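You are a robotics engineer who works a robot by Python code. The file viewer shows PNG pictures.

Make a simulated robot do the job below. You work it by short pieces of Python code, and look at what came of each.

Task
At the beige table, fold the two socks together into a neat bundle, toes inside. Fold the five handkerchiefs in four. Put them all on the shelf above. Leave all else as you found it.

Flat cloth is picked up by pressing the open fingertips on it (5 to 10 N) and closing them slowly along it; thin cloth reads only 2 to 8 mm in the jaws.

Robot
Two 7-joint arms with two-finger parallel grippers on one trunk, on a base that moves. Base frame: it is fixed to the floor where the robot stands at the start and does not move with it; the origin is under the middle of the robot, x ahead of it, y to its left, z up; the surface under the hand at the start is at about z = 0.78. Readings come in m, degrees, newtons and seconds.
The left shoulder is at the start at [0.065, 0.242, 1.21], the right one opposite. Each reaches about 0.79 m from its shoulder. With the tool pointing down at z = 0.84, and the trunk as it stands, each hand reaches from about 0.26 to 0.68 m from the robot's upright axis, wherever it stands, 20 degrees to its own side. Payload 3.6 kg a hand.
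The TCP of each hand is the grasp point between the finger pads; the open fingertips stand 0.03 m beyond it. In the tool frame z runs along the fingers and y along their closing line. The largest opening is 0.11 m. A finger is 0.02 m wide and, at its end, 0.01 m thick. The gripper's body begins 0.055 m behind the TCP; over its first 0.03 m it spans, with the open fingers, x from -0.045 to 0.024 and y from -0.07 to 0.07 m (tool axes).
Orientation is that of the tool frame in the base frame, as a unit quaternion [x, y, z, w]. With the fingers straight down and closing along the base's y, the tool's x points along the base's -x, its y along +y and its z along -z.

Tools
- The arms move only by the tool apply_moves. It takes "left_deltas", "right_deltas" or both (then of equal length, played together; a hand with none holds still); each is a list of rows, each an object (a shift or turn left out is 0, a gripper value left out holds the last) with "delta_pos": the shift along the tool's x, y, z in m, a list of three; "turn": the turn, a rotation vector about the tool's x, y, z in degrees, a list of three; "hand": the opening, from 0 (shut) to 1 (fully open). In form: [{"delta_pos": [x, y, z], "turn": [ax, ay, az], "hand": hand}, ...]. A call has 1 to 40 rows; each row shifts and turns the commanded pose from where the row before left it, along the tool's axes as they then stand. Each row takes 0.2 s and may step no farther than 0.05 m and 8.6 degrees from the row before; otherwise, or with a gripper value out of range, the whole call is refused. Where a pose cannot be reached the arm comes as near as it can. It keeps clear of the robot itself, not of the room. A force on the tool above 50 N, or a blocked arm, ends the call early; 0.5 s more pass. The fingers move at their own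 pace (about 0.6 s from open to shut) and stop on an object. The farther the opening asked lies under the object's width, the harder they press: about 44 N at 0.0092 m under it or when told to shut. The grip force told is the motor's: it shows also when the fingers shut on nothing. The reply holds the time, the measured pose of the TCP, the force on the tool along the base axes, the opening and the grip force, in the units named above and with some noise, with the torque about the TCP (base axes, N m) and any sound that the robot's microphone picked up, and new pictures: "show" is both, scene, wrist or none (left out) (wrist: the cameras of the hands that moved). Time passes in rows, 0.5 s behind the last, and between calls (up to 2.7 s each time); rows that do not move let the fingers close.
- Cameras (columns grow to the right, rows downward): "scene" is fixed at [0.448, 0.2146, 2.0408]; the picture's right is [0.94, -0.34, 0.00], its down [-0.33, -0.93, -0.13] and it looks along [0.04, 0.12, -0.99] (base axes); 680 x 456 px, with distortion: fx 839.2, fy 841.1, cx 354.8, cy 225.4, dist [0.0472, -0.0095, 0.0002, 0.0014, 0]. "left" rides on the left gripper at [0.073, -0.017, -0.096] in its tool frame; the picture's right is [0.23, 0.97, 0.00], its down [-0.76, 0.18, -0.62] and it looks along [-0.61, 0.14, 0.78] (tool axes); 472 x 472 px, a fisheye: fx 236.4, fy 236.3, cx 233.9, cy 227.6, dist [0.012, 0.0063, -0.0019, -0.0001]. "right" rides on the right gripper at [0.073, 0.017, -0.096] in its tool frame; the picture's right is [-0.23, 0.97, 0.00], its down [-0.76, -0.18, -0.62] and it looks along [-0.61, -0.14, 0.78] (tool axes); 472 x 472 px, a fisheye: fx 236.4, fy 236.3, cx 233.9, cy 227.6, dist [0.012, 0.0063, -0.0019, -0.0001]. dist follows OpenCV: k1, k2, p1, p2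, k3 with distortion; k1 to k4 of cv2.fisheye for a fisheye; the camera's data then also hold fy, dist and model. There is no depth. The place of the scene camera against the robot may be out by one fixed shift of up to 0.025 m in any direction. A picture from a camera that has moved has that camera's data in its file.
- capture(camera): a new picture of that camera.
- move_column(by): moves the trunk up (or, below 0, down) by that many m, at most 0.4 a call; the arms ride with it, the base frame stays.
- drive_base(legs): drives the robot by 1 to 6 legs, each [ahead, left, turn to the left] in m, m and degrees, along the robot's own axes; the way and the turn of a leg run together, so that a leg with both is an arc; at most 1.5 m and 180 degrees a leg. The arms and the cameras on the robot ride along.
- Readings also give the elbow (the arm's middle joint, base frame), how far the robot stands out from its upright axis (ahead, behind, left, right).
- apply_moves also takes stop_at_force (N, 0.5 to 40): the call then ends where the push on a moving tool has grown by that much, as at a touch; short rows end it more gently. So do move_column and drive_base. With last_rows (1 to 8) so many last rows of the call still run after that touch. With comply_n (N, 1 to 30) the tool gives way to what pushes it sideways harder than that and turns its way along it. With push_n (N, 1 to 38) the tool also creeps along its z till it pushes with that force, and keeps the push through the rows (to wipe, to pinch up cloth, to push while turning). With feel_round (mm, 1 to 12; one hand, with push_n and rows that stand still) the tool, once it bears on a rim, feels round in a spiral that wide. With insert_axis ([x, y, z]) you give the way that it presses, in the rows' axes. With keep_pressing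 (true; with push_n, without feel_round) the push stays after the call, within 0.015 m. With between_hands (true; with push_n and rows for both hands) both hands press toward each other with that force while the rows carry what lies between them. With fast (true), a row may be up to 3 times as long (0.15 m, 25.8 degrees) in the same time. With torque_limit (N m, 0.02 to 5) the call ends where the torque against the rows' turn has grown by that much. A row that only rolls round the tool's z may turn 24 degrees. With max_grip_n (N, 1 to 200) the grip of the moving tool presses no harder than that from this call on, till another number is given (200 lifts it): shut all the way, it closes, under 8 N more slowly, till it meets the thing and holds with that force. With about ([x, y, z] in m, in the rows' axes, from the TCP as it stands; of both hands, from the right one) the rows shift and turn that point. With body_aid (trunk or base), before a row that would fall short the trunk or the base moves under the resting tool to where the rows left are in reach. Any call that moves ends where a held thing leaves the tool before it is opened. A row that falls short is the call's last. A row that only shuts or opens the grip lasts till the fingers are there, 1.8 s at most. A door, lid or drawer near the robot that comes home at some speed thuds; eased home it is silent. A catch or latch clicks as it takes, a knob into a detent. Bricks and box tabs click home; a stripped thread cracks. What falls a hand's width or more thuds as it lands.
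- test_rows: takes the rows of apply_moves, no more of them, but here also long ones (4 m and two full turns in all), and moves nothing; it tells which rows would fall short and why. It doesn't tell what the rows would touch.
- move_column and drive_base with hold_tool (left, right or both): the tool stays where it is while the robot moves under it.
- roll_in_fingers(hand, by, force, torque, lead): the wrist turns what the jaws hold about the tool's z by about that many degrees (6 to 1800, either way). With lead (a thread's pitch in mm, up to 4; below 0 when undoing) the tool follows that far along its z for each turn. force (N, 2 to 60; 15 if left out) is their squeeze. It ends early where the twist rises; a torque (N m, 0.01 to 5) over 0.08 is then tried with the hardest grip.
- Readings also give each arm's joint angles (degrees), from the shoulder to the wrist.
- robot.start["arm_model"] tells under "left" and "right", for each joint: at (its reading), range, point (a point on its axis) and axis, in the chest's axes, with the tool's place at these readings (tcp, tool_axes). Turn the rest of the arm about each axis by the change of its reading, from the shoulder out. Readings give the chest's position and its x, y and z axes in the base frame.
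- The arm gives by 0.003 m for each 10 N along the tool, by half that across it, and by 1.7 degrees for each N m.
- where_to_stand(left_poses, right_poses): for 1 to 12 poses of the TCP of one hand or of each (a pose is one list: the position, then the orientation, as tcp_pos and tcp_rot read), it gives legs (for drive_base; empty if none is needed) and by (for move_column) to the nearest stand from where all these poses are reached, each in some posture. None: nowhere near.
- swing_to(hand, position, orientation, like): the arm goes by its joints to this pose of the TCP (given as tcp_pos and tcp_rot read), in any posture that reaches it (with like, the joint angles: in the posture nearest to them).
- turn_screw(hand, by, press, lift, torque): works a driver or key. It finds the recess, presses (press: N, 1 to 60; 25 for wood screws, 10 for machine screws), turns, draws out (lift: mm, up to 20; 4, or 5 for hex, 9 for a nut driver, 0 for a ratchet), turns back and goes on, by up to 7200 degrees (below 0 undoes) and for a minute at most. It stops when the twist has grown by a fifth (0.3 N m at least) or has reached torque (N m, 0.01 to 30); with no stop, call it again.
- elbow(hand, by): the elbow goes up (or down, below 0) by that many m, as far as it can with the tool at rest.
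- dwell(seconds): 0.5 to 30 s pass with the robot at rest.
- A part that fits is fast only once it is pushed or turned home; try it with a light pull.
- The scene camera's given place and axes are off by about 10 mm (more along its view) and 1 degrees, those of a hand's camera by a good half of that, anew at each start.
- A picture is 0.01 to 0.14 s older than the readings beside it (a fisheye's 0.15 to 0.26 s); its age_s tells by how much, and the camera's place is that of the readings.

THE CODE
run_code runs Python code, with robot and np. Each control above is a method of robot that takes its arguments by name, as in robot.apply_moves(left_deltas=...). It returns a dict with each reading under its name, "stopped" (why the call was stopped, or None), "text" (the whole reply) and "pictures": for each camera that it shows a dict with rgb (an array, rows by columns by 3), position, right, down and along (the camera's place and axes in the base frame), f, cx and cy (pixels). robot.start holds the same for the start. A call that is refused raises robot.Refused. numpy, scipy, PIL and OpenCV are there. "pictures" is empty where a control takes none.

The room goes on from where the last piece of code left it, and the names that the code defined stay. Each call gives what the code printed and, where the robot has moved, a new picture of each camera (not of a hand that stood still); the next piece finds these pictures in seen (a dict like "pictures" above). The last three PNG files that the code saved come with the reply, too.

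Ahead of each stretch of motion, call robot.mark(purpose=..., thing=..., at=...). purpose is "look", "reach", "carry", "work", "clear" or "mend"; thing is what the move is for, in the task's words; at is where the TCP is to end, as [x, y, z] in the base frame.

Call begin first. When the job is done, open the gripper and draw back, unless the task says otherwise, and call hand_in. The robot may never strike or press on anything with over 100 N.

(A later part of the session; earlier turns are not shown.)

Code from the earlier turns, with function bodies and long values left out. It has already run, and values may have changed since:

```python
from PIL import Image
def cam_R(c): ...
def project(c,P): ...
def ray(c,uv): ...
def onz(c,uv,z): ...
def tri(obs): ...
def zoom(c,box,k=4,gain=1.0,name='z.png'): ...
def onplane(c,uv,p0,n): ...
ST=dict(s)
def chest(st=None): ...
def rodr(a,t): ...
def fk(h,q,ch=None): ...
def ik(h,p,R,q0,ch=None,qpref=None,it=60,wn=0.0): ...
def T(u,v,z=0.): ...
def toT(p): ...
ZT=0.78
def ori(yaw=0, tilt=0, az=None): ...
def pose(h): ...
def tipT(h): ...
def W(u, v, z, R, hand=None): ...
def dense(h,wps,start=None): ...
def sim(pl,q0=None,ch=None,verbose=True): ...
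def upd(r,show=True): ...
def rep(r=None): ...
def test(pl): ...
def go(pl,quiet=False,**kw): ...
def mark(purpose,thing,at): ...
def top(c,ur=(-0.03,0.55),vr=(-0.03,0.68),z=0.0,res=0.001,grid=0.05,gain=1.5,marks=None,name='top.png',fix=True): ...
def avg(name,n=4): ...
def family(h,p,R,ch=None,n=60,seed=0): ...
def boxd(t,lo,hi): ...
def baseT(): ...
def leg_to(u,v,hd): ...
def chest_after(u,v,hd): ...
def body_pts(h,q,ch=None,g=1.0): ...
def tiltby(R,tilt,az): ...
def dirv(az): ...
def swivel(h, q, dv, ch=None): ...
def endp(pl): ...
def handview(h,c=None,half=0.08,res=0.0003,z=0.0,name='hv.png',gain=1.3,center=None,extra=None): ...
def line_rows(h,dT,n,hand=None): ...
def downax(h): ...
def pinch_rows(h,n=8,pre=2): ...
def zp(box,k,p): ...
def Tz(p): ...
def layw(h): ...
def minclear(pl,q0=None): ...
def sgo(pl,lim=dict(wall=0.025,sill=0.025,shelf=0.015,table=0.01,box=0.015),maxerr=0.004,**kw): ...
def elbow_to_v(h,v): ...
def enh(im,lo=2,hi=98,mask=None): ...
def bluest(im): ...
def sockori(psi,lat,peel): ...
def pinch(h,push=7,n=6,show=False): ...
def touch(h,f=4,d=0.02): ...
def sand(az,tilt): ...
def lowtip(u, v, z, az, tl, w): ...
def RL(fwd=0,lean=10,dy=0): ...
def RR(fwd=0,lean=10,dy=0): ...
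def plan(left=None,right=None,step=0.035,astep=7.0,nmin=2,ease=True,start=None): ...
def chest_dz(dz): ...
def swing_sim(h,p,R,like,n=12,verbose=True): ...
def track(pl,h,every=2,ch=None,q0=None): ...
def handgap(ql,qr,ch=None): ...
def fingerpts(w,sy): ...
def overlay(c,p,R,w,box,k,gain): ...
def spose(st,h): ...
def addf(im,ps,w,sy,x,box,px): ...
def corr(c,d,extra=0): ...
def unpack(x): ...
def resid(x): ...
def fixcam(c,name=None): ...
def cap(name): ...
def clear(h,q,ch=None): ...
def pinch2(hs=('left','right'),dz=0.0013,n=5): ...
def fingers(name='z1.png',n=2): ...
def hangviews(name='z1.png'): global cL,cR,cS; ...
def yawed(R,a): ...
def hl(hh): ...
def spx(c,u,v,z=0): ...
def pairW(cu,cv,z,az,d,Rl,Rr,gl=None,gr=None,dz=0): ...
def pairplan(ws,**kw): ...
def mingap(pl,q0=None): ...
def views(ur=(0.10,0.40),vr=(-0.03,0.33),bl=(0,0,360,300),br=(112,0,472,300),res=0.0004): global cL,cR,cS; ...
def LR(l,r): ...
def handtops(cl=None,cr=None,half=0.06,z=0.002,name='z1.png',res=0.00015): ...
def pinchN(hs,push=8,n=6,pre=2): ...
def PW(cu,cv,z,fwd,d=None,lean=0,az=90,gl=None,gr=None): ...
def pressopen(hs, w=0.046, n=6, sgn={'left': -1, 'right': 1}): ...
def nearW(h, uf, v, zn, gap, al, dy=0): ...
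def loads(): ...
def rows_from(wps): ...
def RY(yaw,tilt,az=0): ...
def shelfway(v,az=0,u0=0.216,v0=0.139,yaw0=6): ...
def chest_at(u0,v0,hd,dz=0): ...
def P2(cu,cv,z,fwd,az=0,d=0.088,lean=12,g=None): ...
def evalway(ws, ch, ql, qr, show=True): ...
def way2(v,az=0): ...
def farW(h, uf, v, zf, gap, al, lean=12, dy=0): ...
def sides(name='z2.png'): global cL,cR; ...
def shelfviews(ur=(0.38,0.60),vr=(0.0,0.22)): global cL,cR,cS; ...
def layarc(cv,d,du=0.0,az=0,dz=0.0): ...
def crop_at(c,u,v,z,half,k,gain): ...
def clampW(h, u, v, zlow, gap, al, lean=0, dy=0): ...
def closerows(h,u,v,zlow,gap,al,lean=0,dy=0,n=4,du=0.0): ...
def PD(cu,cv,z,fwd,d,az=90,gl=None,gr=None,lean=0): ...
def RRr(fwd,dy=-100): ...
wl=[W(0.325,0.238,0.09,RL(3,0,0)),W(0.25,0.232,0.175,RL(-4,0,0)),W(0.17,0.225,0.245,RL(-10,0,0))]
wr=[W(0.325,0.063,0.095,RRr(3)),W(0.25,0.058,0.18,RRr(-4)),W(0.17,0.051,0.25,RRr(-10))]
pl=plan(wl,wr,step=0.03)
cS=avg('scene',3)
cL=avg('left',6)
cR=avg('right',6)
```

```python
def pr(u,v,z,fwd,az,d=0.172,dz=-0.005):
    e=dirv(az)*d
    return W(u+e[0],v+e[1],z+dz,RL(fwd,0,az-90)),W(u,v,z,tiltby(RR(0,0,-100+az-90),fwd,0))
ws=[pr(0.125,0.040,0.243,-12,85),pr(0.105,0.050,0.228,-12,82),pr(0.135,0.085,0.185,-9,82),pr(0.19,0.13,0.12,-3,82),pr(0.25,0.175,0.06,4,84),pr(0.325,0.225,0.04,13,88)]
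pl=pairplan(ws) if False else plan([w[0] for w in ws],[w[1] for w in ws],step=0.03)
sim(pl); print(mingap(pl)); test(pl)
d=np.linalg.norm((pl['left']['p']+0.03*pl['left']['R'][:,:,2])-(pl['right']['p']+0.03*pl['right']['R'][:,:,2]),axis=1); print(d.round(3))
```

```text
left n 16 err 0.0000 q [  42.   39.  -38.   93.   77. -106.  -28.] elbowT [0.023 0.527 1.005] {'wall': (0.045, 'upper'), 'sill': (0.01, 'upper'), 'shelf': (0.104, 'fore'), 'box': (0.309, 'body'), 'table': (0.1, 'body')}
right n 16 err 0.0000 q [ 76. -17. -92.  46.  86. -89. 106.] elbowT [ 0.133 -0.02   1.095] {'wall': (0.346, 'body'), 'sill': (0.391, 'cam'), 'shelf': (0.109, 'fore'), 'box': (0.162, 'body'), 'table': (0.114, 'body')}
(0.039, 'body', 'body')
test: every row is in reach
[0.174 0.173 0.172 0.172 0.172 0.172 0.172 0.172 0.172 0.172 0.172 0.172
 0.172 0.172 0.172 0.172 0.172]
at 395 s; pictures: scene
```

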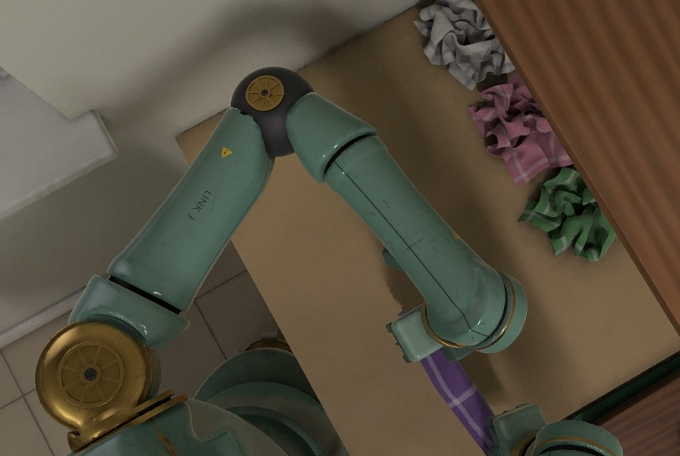

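```python
ws=[pr(0.12,0.025,0.243,-12,83),pr(0.098,0.022,0.228,-12,78),pr(0.128,0.052,0.185,-9,78),pr(0.185,0.092,0.12,-3,78),pr(0.245,0.132,0.06,4,80),pr(0.325,0.178,0.04,12,84)]
pl=plan([w[0] for w in ws],[w[1] for w in ws],step=0.03)
sim(pl); print(mingap(pl))
mark('mend','purple handkerchief',ws[-1][1][0])
sgo(pl)
for _ in range(2): cap('scene')
cS=avg('scene',3); cL=avg('left',2); cR=avg('right',2)
top(cS,(0.05,0.45),(-0.03,0.45),res=0.0005,grid=0.02,fix=False)
Image.fromarray(np.hstack([zoom(cR,(0,0,472,330),2,1.6,None),zoom(cL,(0,0,472,330),2,1.8,None)])).save('z1.png')
```

```text
left n 16 err 0.0000 q [  44.   32.  -39.   90.   76. -110.  -28.] elbowT [0.046 0.492 0.994] {'wall': (0.079, 'upper'), 'sill': (0.048, 'upper'), 'shelf': (0.098, 'fore'), 'box': (0.272, 'body'), 'table': (0.102, 'body')}
right n 16 err 0.0000 q [ 77.  -7. -91.  60.  87. -92. 114.] elbowT [ 0.149 -0.075  1.09 ] {'wall': (0.394, 'body'), 'sill': (0.425, 'cam'), 'shelf': (0.109, 'fore'), 'box': (0.132, 'body'), 'table': (0.114, 'body')}
(0.038, 'body', 'body')
  | left joints allow a turn about the tool's z of: [140.0, -240.0]
  | right joints allow a turn about the tool's z of: [60.0, -280.0]
  | stops so far: 1
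left tip [0.3433 0.3486 0.0341] w 0.0015 F [0.0, 0.0, 0.2] elbowT [0.048 0.494 0.997] q [45, 32, -40, 90, 77, -110, -28]
right tip [0.3255 0.1775 0.0406] w 0.0018 F [0.2, -0.6, 0.4] elbowT [ 0.15  -0.077  1.09 ] q [77, -6, -91, 60, 87, -92, 114]
at 399 s; pictures: scene, right, left, top.png, z1.png
```

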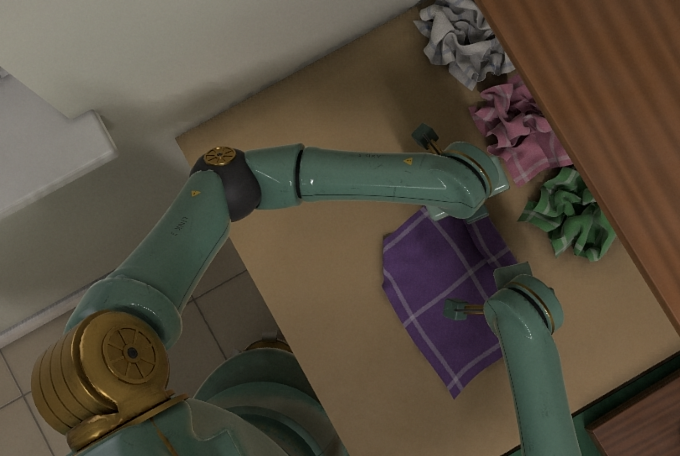

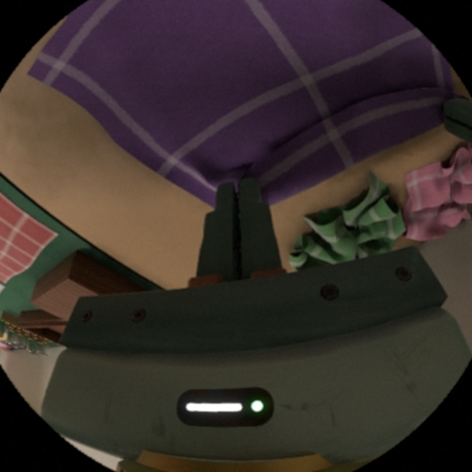

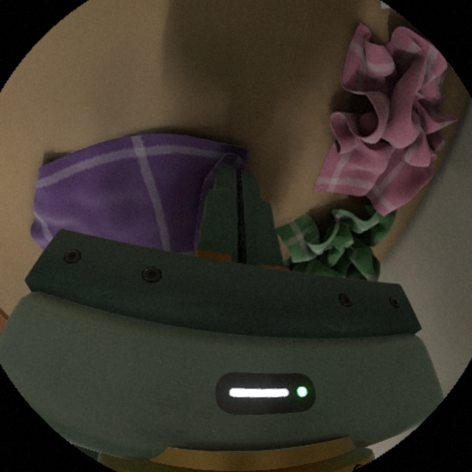

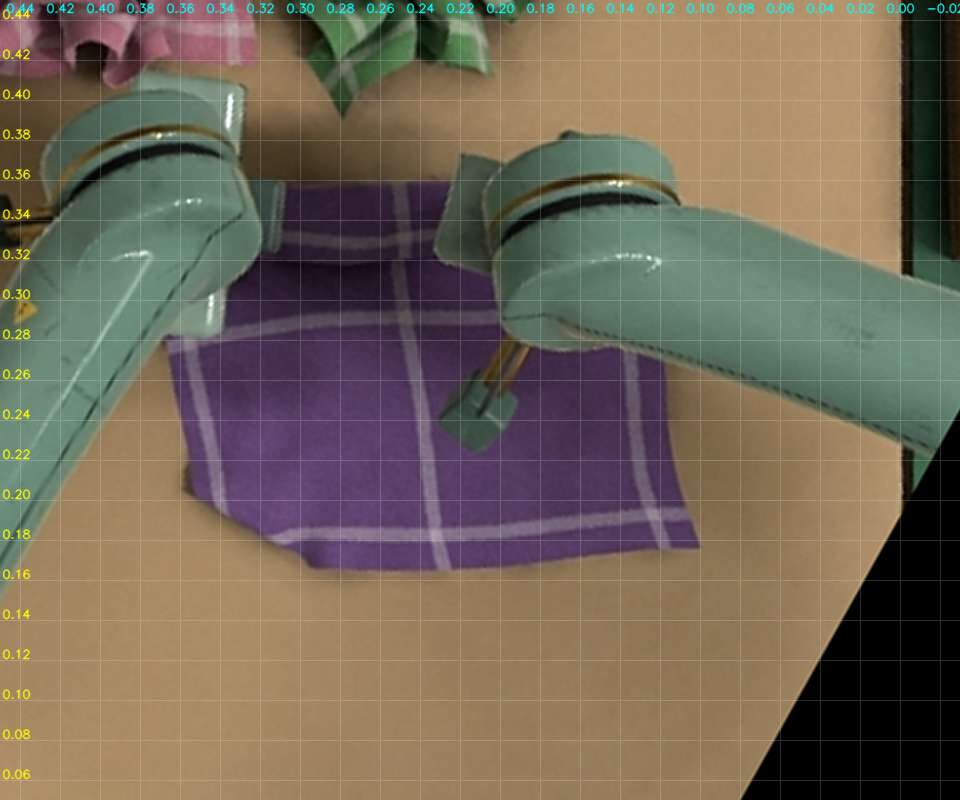

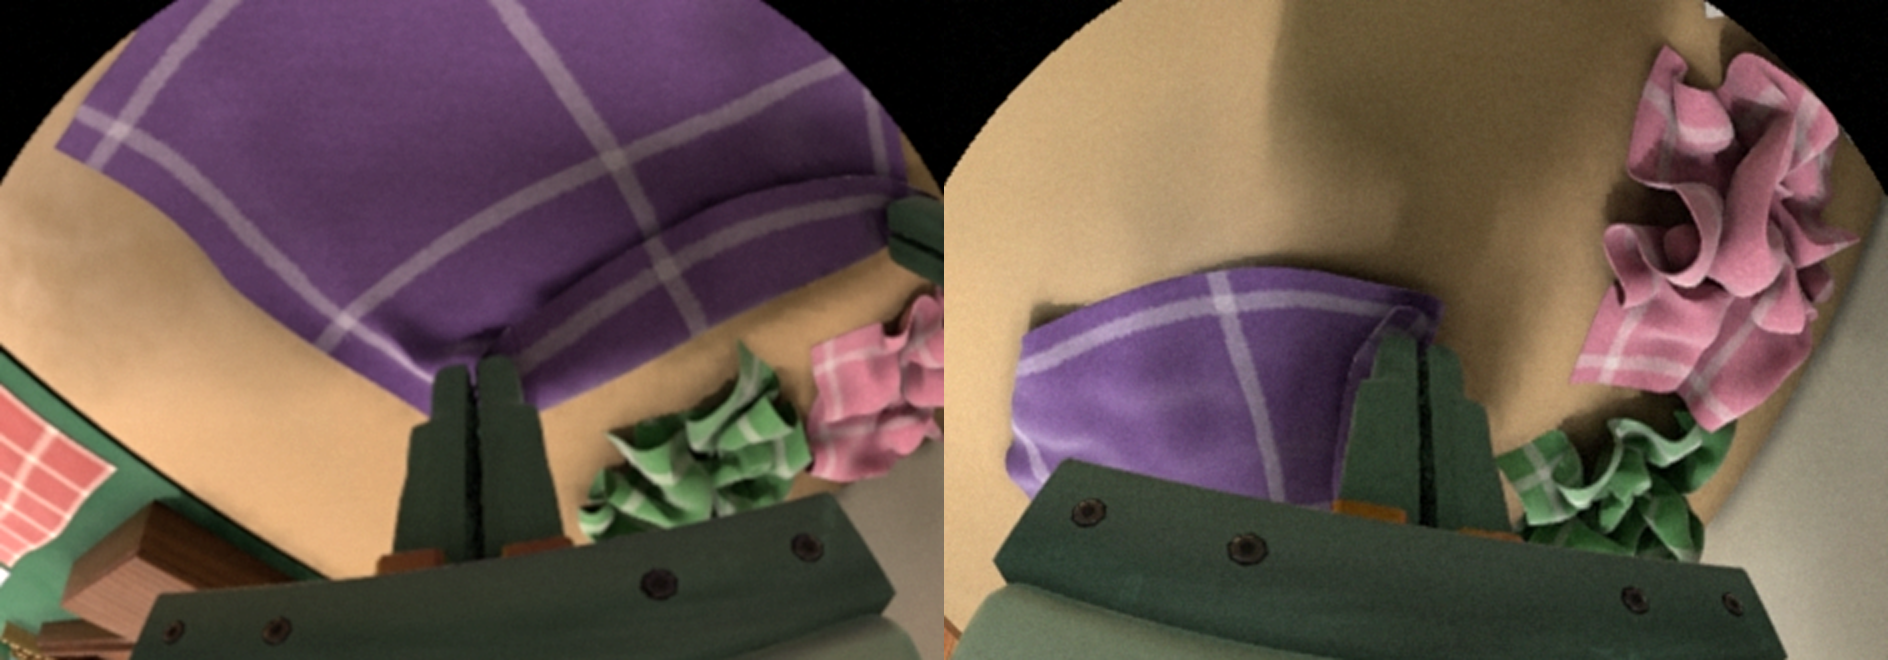

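```python
ws=[pr(0.295,0.176,0.085,6,86,dz=0.0),pr(0.235,0.170,0.155,-2,88,dz=0.018),pr(0.185,0.165,0.19,-9,90,dz=0.026,d=0.171)]
pl=plan([w[0] for w in ws],[w[1] for w in ws],step=0.03)
sim(pl); print(mingap(pl))
mark('mend','purple handkerchief',ws[-1][1][0])
sgo(pl)
for _ in range(2): cap('scene')
cS=avg('scene',3); cL=avg('left',2); cR=avg('right',2)
top(cS,(0.05,0.45),(-0.03,0.45),res=0.0005,grid=0.02,fix=False)
Image.fromarray(np.hstack([zoom(cR,(100,0,472,260),2.6,1.6,None),zoom(cL,(100,0,372,260),2.6,1.8,None)])).save('z1.png')
```

```text
left n 10 err 0.0000 q [  78.   52.  -63.  119.  147. -141.   30.] elbowT [0.069 0.572 1.14 ] {'wall': (0.008, 'upper'), 'sill': (0.042, 'upper'), 'shelf': (0.059, 'fore'), 'box': (0.33, 'body'), 'table': (0.102, 'body')}
right n 10 err 0.0002 q [  92.    2.  -87.   89.  132. -115.  136.] elbowT [ 0.176 -0.121  1.174] {'wall': (0.394, 'body'), 'sill': (0.405, 'cam'), 'shelf': (0.071, 'fore'), 'box': (0.141, 'body'), 'table': (0.115, 'body')}
(0.043, 'body', 'body')
left n 10 err 0.0000 q [  78.   52.  -63.  119.  147. -141.   30.] elbowT [0.069 0.572 1.14 ] {'wall': (0.008, 'upper'), 'sill': (0.042, 'upper'), 'shelf': (0.059, 'fore'), 'box': (0.33, 'body'), 'table': (0.102, 'body')}
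right n 10 err 0.0002 q [  92.    2.  -87.   89.  132. -115.  136.] elbowT [ 0.176 -0.121  1.174] {'wall': (0.394, 'body'), 'sill': (0.405, 'cam'), 'shelf': (0.071, 'fore'), 'box': (0.141, 'body'), 'table': (0.115, 'body')}
Traceback (most recent call last):
  File "code186", line 5, in <module>
    sgo(pl)
    ~~~^^^^
  File "code29", line 16, in sgo
    sim(pl); raise RuntimeError('not run: %s err %.4f'%(bad,err))
             ^^^^^^^^^^^^^^^^^^^^^^^^^^^^^^^^^^^^^^^^^^^^^^^^^^^^
RuntimeError: not run: {'wall': (0.008, 'upper', 'left')} err 0.0002
at 399 s; pictures: none, as the robot has not moved
```

```python
ws=[pr(0.295,0.168,0.085,6,86,dz=0.0),pr(0.24,0.150,0.155,-1,88,dz=0.018),pr(0.195,0.138,0.19,-6,90,dz=0.026,d=0.171)]
pl=plan([w[0] for w in ws],[w[1] for w in ws],step=0.03)
sim(pl); print(mingap(pl))
for dv in (-0.02,-0.04):
    q=swivel('left',ST['left_joint angles'],dv); print(dv,q.round(0)); sim({'left':pl['left']},q0={'left':q})
```

```text
left n 10 err 0.0000 q [  78.   47.  -63.  119.  144. -140.   33.] elbowT [0.086 0.554 1.135] {'wall': (0.026, 'upper'), 'sill': (0.049, 'upper'), 'shelf': (0.058, 'fore'), 'box': (0.33, 'body'), 'table': (0.102, 'body')}
right n 10 err 0.0000 q [  93.    7.  -87.   94.  129. -114.  135.] elbowT [ 0.176 -0.148  1.177] {'wall': (0.394, 'body'), 'sill': (0.424, 'cam'), 'shelf': (0.07, 'fore'), 'box': (0.141, 'body'), 'table': (0.115, 'body')}
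(0.042, 'body', 'body')
-0.02 [  41.   27.  -31.   89.   74. -116.  -30.]
left n 10 err 0.0000 q [  75.   46.  -60.  119.  146. -145.   37.] elbowT [0.086 0.55  1.125] {'wall': (0.03, 'upper'), 'sill': (0.054, 'upper'), 'shelf': (0.058, 'fore'), 'box': (0.33, 'body'), 'table': (0.102, 'body')}
-0.04 [  38.   23.  -24.   89.   70. -120.  -32.]
left n 10 err 0.0001 q [  74.   45.  -58.  119.  148. -148.   40.] elbowT [0.086 0.548 1.118] {'wall': (0.032, 'upper'), 'sill': (0.058, 'upper'), 'shelf': (0.058, 'fore'), 'box': (0.33, 'body'), 'table': (0.102, 'body')}
at 399 s; pictures: none, as the robot has not moved
```

```python
ws=[pr(0.295,0.166,0.085,6,86,dz=0.0),pr(0.24,0.145,0.155,-1,88,dz=0.018),pr(0.195,0.131,0.19,-5,90,dz=0.026,d=0.171)]
pl=plan([w[0] for w in ws],[w[1] for w in ws],step=0.03)
mark('mend','purple handkerchief',ws[-1][1][0])
sgo(pl)
for _ in range(2): cap('scene')
cS=avg('scene',3); cL=avg('left',2); cR=avg('right',2)
top(cS,(0.05,0.45),(-0.03,0.45),res=0.0005,grid=0.02,fix=False)
Image.fromarray(np.hstack([zoom(cR,(100,0,472,260),2.6,1.6,None),zoom(cL,(100,0,372,260),2.6,1.8,None)])).save('z1.png')
```

```text
| left joints allow a turn about the tool's z of: [220.0, -190.0]
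  | right joints allow a turn about the tool's z of: [80.0, -340.0]
  | stops so far: 1
left tip [0.1938 0.3021 0.2157] w 0.0015 F [0.0, 0.1, -0.1] elbowT [0.088 0.552 1.137] q [79, 47, -64, 120, 141, -138, 34]
right tip [0.195  0.1314 0.1899] w 0.0018 F [-0.2, 0.2, 0.7] elbowT [ 0.176 -0.155  1.183] q [94, 8, -88, 97, 128, -112, 136]
at 402 s; pictures: scene, right, left, top.png, z1.png
```

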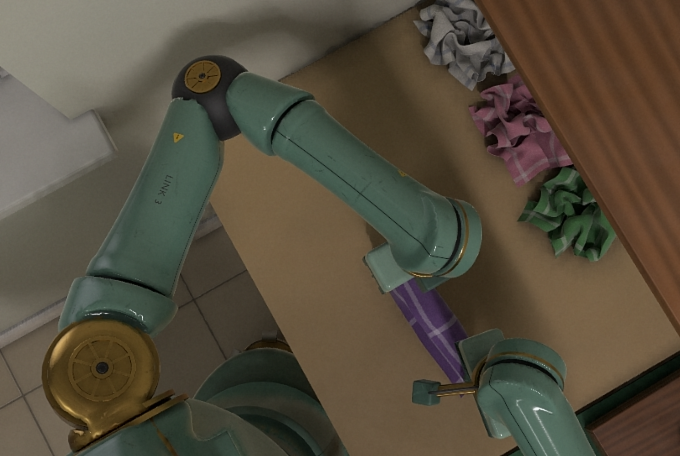

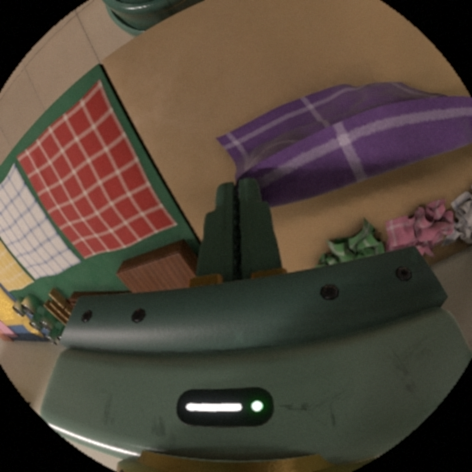

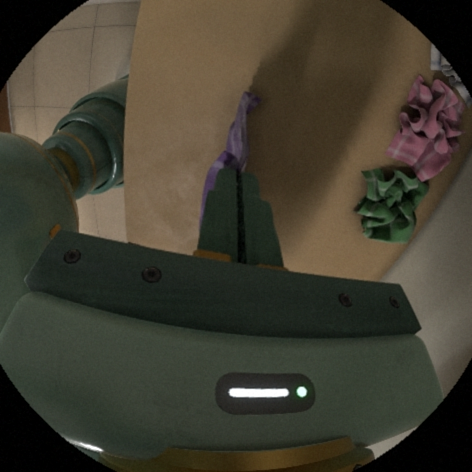

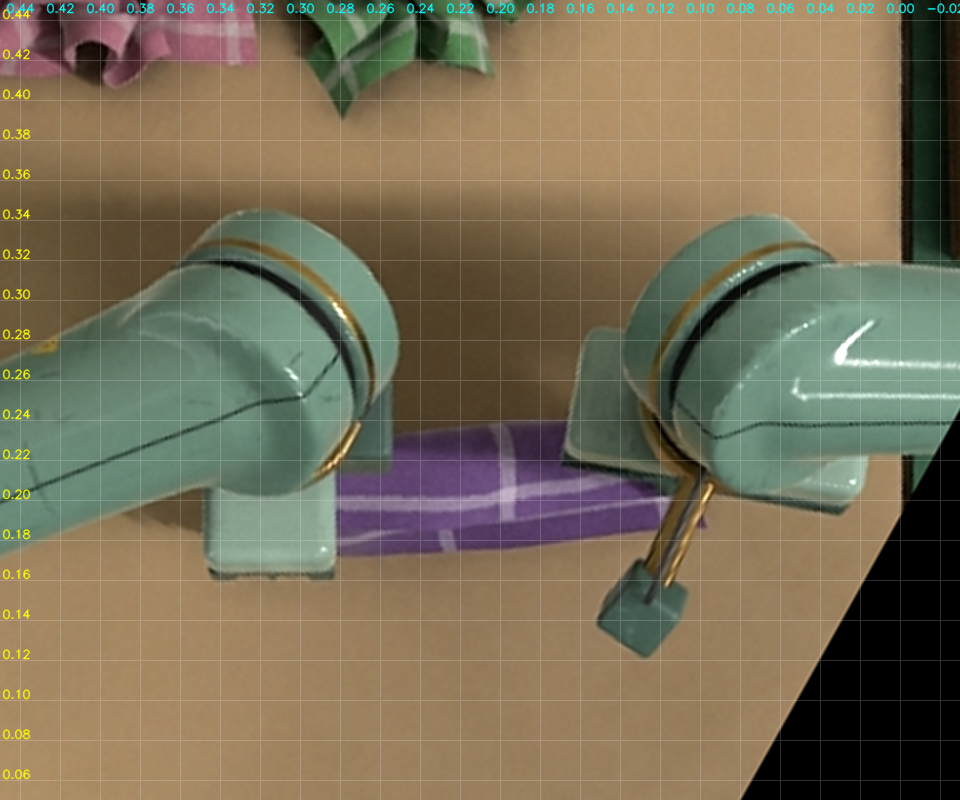

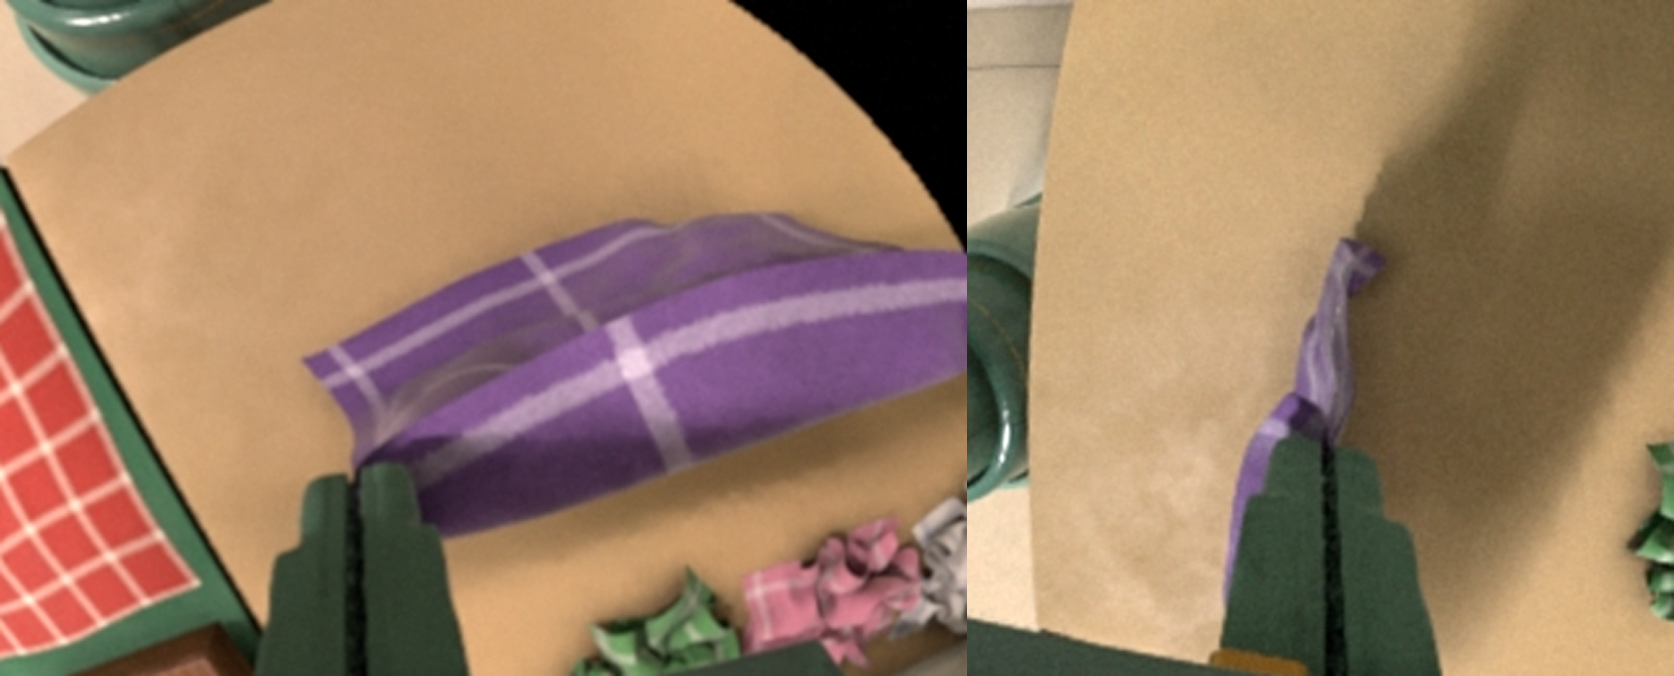

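```python
ws=[pr(0.185,0.130,0.198,-7,94,dz=0.040,d=0.168),pr(0.20,0.128,0.188,-5,94,dz=0.028,d=0.170),pr(0.25,0.124,0.145,0,92,dz=0.012,d=0.172),pr(0.305,0.119,0.085,4,90,dz=0.0),pr(0.355,0.115,0.035,8,90,dz=0)]
pl1=plan([ws[0][0]],[ws[0][1]],step=0.015,nmin=3)
sim(pl1)
mark('mend','purple handkerchief',ws[-1][1][0])
sgo(pl1,lim=dict(wall=0.02,sill=0.025,shelf=0.015,table=0.01,box=0.015))
cL=avg('left',2); cR=avg('right',2)
Image.fromarray(np.hstack([zoom(cR,(100,0,472,260),2.6,1.6,None),zoom(cL,(100,0,372,260),2.6,1.8,None)])).save('z1.png')
```

```text
left n 4 err 0.0001 q [  85.   48.  -67.  122.  148. -136.   40.] elbowT [0.09  0.556 1.16 ] {'wall': (0.024, 'upper'), 'sill': (0.094, 'upper'), 'shelf': (0.102, 'fore'), 'box': (0.373, 'finger'), 'table': (0.285, 'upper')}
right n 4 err 0.0000 q [  94.    8.  -87.   97.  131. -114.  132.] elbowT [ 0.177 -0.157  1.184] {'wall': (0.439, 'body'), 'sill': (0.434, 'cam'), 'shelf': (0.1, 'fore'), 'box': (0.23, 'finger'), 'table': (0.268, 'body')}
  | left joints allow a turn about the tool's z of: [230.0, -180.0]
  | right joints allow a turn about the tool's z of: [90.0, -330.0]
  | stops so far: 1
left tip [0.1739 0.2971 0.2375] w 0.0015 F [0.2, 0.1, -0.6] elbowT [0.089 0.557 1.167] q [87, 48, -70, 122, 146, -133, 38]
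right tip [0.1854 0.1299 0.1982] w 0.0018 F [0.4, -0.2, 0.6] elbowT [ 0.176 -0.158  1.185] q [94, 9, -87, 98, 131, -113, 132]
at 403 s; pictures: scene, right, left, z1.png
```

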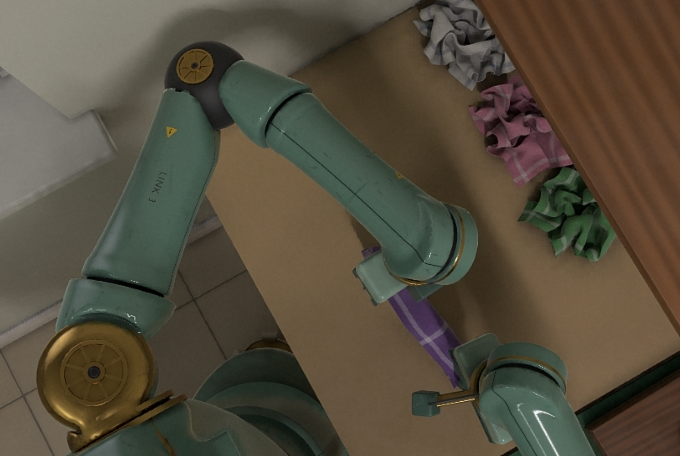

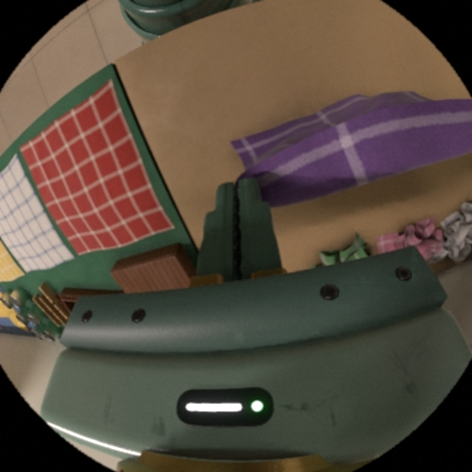

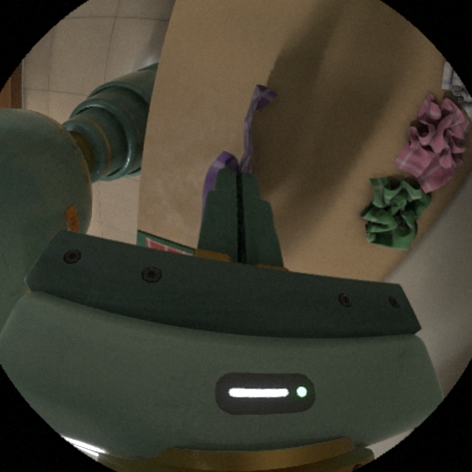

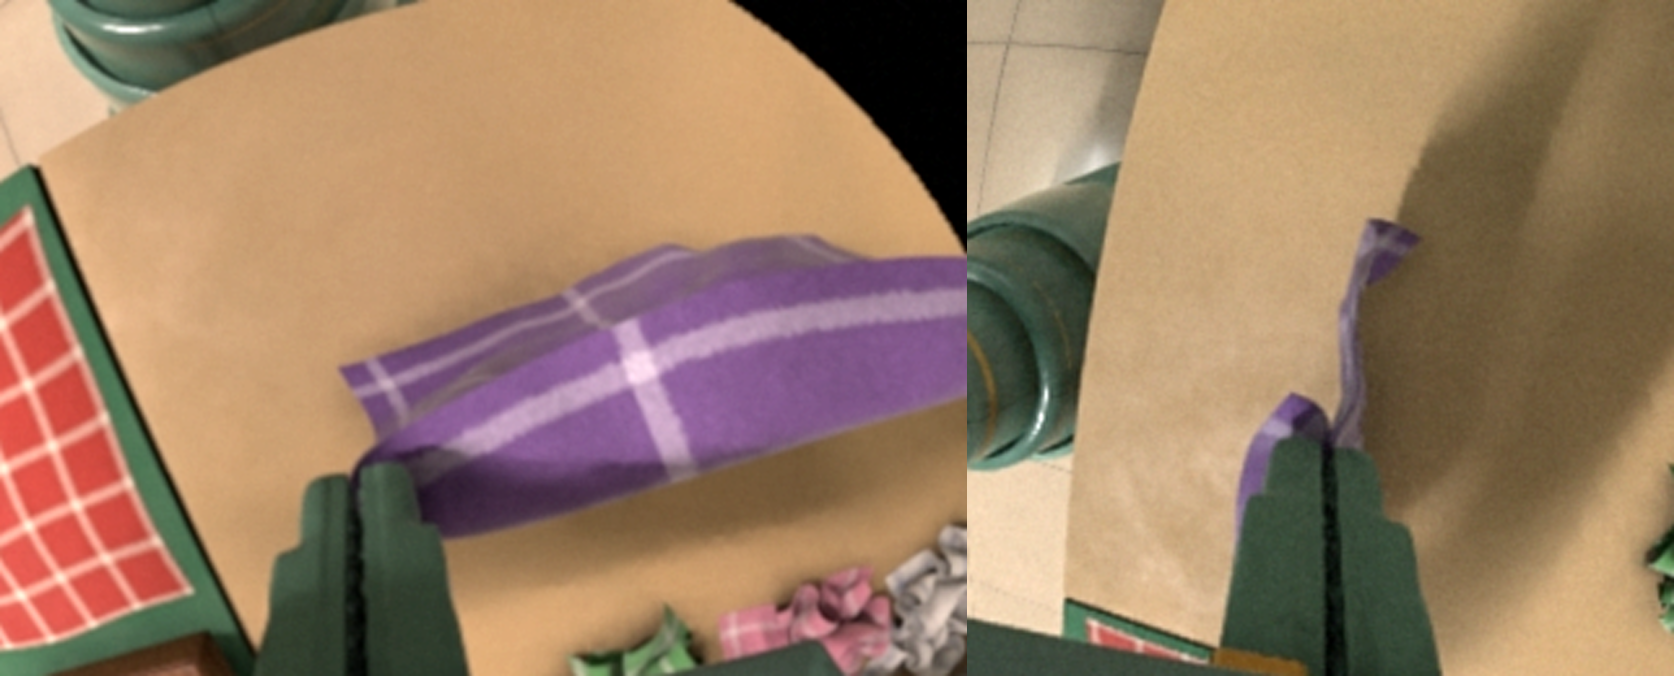

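```python
for _ in range(2): cap('scene')
cS=avg('scene',4); cL=avg('left',4); cR=avg('right',4)
a=zoom(cS,(345,225,405,285),10,1.8,None); b=zoom(cL,(235,70,295,130),10,2.2,None); c=zoom(cR,(385,70,445,130),10,2.0,None)
Image.fromarray(np.hstack([a,b,c])).save('z1.png')
```

```text
at 404 s; pictures: z1.png
```

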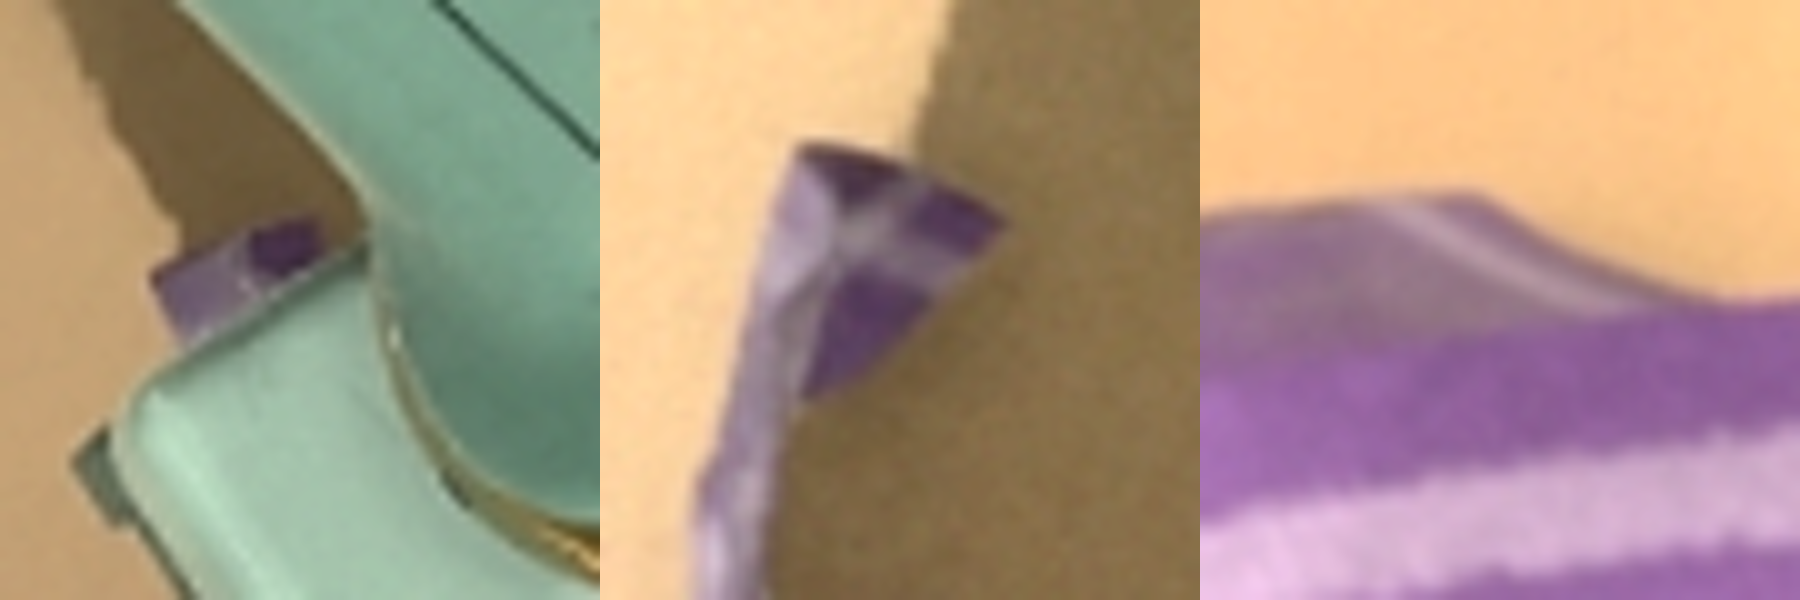

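```python
bs=(345,225,405,285); bl=(235,70,295,130); br=(385,70,445,130)
p,e=tri([(cS,zp(bs,10,(318,215))),(cL,zp(bl,10,(410,222)))]); print('corner',Tz(p).round(3),e)
p,e=tri([(cS,zp(bs,10,(148,278))),(cL,zp(bl,10,(200,145))),(cR,zp(br,10,(280,192)))]); print('crease end',Tz(p).round(3),e)
for z in (0,0.02,0.04): print(z,Tz(onz(cL,zp(bl,10,(410,222)),ZT+z)).round(3),Tz(onz(cS,zp(bs,10,(318,215)),ZT+z)).round(3))
```

```text
corner [0.187 0.347 0.029] [0.0006363390037892986, 0.0006363390037895664]
crease end [0.158 0.349 0.079] [0.0014813369730318875, 0.0018408125932069073, 0.00129793211199135]
0 [0.19  0.346 0.   ] [0.189 0.349 0.   ]
0.02 [0.189 0.347 0.02 ] [0.188 0.348 0.02 ]
0.04 [0.187 0.348 0.04 ] [0.186 0.346 0.04 ]
at 404 s; pictures: none, as the robot has not moved
```

```python
def lr(l,r,fwd):
    az=np.degrees(np.arctan2(l[1]-r[1],l[0]-r[0]))
    return W(*l,RL(fwd,0,az-90)),W(*r,tiltby(RR(0,0,-100+az-90),fwd,0))
ws=[lr((0.147,0.298,0.217),(0.166,0.128,0.195),-9),lr((0.160,0.297,0.203),(0.172,0.126,0.19),-8),lr((0.212,0.292,0.193),(0.216,0.120,0.186),-3),
    lr((0.27,0.288,0.143),(0.27,0.116,0.14),1),lr((0.32,0.284,0.085),(0.32,0.112,0.085),5),lr((0.364,0.28,0.035),(0.364,0.108,0.035),8)]
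pl=plan([w[0] for w in ws],[w[1] for w in ws],step=0.025)
sim(pl); print(mingap(pl))
sgo(pl,lim=dict(wall=0.018,sill=0.025,shelf=0.015,table=0.01,box=0.015))
for _ in range(2): cap('scene')
cS=avg('scene',3); cL=avg('left',2); cR=avg('right',2)
top(cS,(0.05,0.45),(-0.03,0.45),res=0.0005,grid=0.02,fix=False)
Image.fromarray(np.hstack([zoom(cR,(0,0,472,330),2,1.6,None),zoom(cL,(0,0,472,330),2,1.8,None)])).save('z1.png')
```

```text
left n 15 err 0.0000 q [  56.   23.  -52.   78.   79. -111.  -16.] elbowT [0.095 0.444 1.017] {'wall': (0.014, 'upper'), 'sill': (0.085, 'upper'), 'shelf': (0.053, 'fore'), 'box': (0.264, 'body'), 'table': (0.107, 'body')}
right n 15 err 0.0001 q [ 75.   0. -84.  56.  89. -93.  95.] elbowT [ 0.153 -0.112  1.084] {'wall': (0.442, 'body'), 'sill': (0.43, 'body'), 'shelf': (0.055, 'fore'), 'box': (0.09, 'body'), 'table': (0.113, 'body')}
(0.041, 'body', 'body')
left n 15 err 0.0000 q [  56.   23.  -52.   78.   79. -111.  -16.] elbowT [0.095 0.444 1.017] {'wall': (0.014, 'upper'), 'sill': (0.085, 'upper'), 'shelf': (0.053, 'fore'), 'box': (0.264, 'body'), 'table': (0.107, 'body')}
right n 15 err 0.0001 q [ 75.   0. -84.  56.  89. -93.  95.] elbowT [ 0.153 -0.112  1.084] {'wall': (0.442, 'body'), 'sill': (0.43, 'body'), 'shelf': (0.055, 'fore'), 'box': (0.09, 'body'), 'table': (0.113, 'body')}
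Traceback (most recent call last):
  File "code193", line 8, in <module>
    sgo(pl,lim=dict(wall=0.018,sill=0.025,shelf=0.015,table=0.01,box=0.015))
    ~~~^^^^^^^^^^^^^^^^^^^^^^^^^^^^^^^^^^^^^^^^^^^^^^^^^^^^^^^^^^^^^^^^^^^^^
  File "code29", line 16, in sgo
    sim(pl); raise RuntimeError('not run: %s err %.4f'%(bad,err))
             ^^^^^^^^^^^^^^^^^^^^^^^^^^^^^^^^^^^^^^^^^^^^^^^^^^^^
RuntimeError: not run: {'wall': (0.014, 'upper', 'left')} err 0.0001
at 404 s; pictures: none, as the robot has not moved
```

```python
ws=[lr((0.157,0.284,0.217),(0.172,0.114,0.195),-7),lr((0.166,0.281,0.203),(0.176,0.110,0.19),-6),lr((0.214,0.279,0.193),(0.218,0.107,0.186),-2),
    lr((0.27,0.277,0.143),(0.27,0.105,0.14),1),lr((0.32,0.275,0.085),(0.32,0.103,0.085),5),lr((0.366,0.273,0.035),(0.366,0.101,0.035),8)]
pl=plan([w[0] for w in ws],[w[1] for w in ws],step=0.025)
sim(pl); print(mingap(pl))
sgo(pl,lim=dict(wall=0.02,sill=0.025,shelf=0.015,table=0.01,box=0.015))
for _ in range(2): cap('scene')
cS=avg('scene',3); cL=avg('left',2); cR=avg('right',2)
top(cS,(0.05,0.45),(-0.03,0.45),res=0.0005,grid=0.02,fix=False)
Image.fromarray(np.hstack([zoom(cR,(0,0,472,330),2,1.6,None),zoom(cL,(0,0,472,330),2,1.8,None)])).save('z1.png')
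```

```text
left n 15 err 0.0000 q [  56.   22.  -52.   77.   79. -110.  -15.] elbowT [0.098 0.438 1.018] {'wall': (0.023, 'upper'), 'sill': (0.091, 'upper'), 'shelf': (0.053, 'fore'), 'box': (0.257, 'body'), 'table': (0.107, 'body')}
right n 15 err 0.0002 q [ 75.   1. -84.  57.  89. -93.  95.] elbowT [ 0.153 -0.118  1.083] {'wall': (0.442, 'body'), 'sill': (0.438, 'body'), 'shelf': (0.055, 'fore'), 'box': (0.086, 'body'), 'table': (0.113, 'body')}
(0.041, 'body', 'body')
  | left joints allow a turn about the tool's z of: [150.0, -220.0]
  | right joints allow a turn about the tool's z of: [70.0, -260.0]
  | stops so far: 1
left tip [0.365  0.273  0.0347] w 0.0015 F [-0.2, 0.3, 0.0] elbowT [0.1   0.442 1.02 ] q [57, 22, -54, 77, 80, -110, -15]
right tip [0.3655 0.1004 0.0339] w 0.0018 F [0.2, -0.1, -0.1] elbowT [ 0.153 -0.119  1.082] q [75, 2, -84, 57, 89, -93, 95]
at 408 s; pictures: scene, right, left, top.png, z1.png
```

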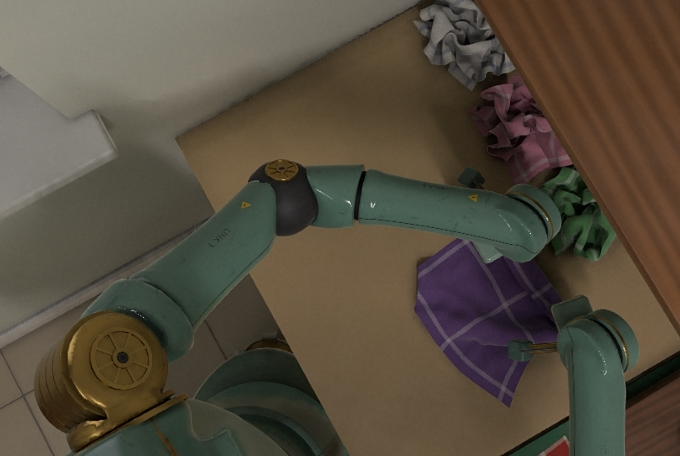

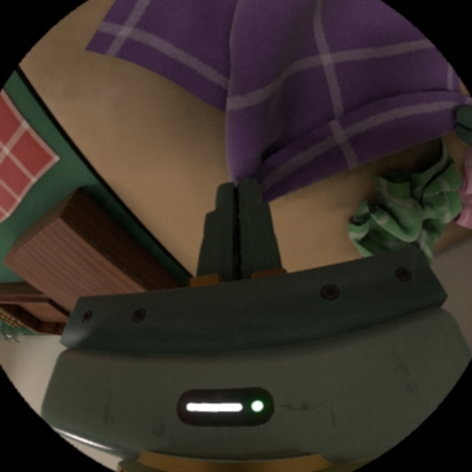

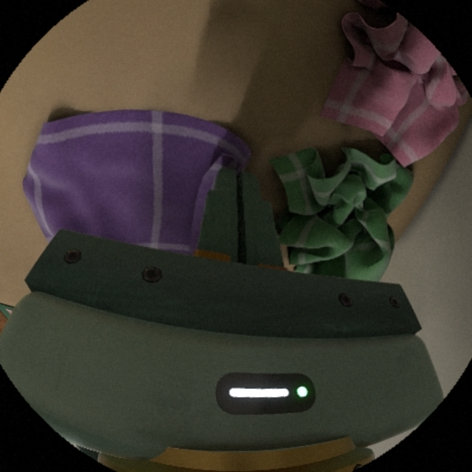

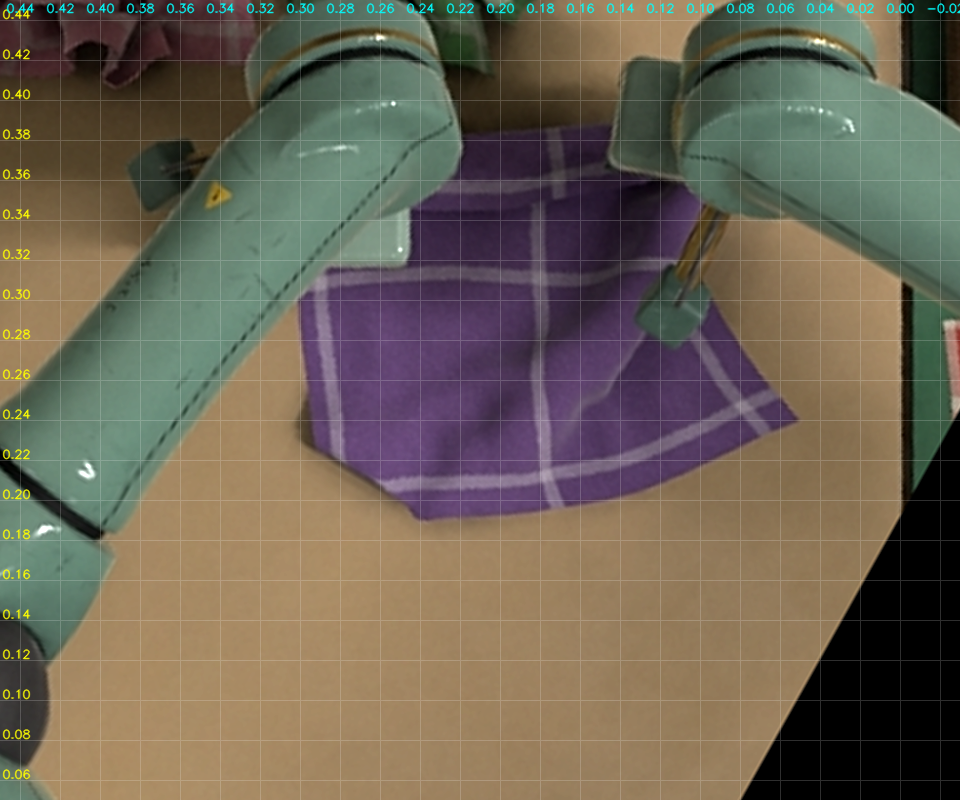

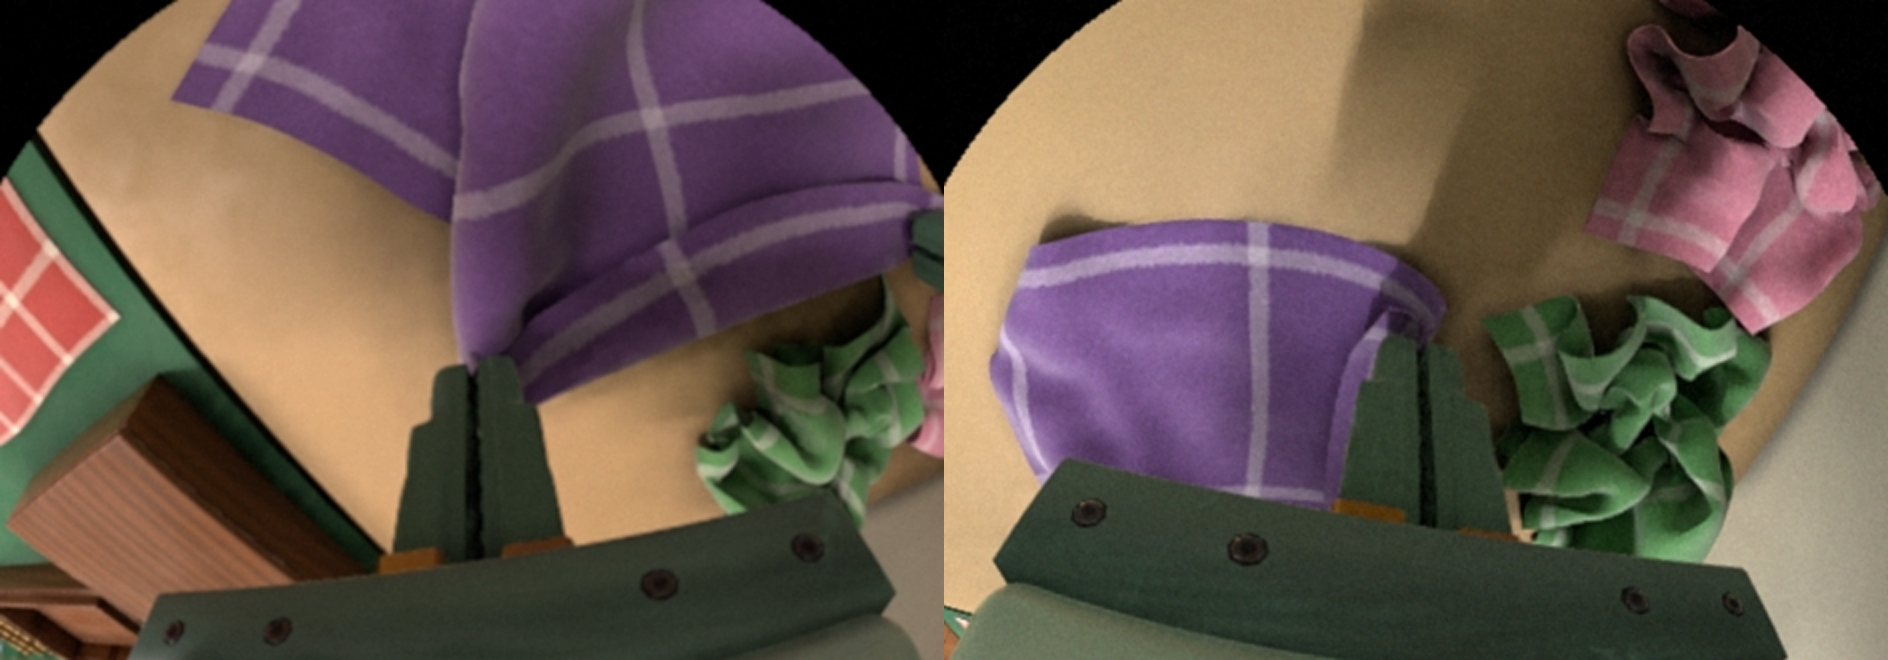

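```python
def pz(u,v,z,fwd,az=90,dz=0): return pr(u,v,z,fwd,az,d=0.172,dz=dz)
ws=[pz(0.352,0.094,0.085,13),pz(0.338,0.078,0.165,20),pz(0.335,0.064,0.245,24,dz=-0.01),pz(0.305,0.064,0.205,18,dz=-0.015),pz(0.245,0.070,0.145,9,dz=-0.015),pz(0.18,0.076,0.08,2,dz=-0.008),pz(0.115,0.080,0.025,-3)]
pl=plan([w[0] for w in ws],[w[1] for w in ws],step=0.028)
sim(pl); print(mingap(pl)); test(pl)
```

```text
left n 21 err 0.0002 q [  43.   39.  -66.  125.   95. -125.   27.] elbowT [0.022 0.52  0.997] {'wall': (0.06, 'upper'), 'sill': (0.014, 'upper'), 'shelf': (0.023, 'body'), 'box': (0.257, 'body'), 'table': (0.104, 'body')}
right n 21 err 0.0002 q [  70.   18.  -96.  112.   96. -104.  139.] elbowT [ 0.134 -0.208  1.056] {'wall': (0.47, 'body'), 'sill': (0.45, 'body'), 'shelf': (0.039, 'body'), 'box': (0.085, 'body'), 'table': (0.105, 'body')}
(0.043, 'body', 'body')
test: every row is in reach
at 408 s; pictures: scene
```

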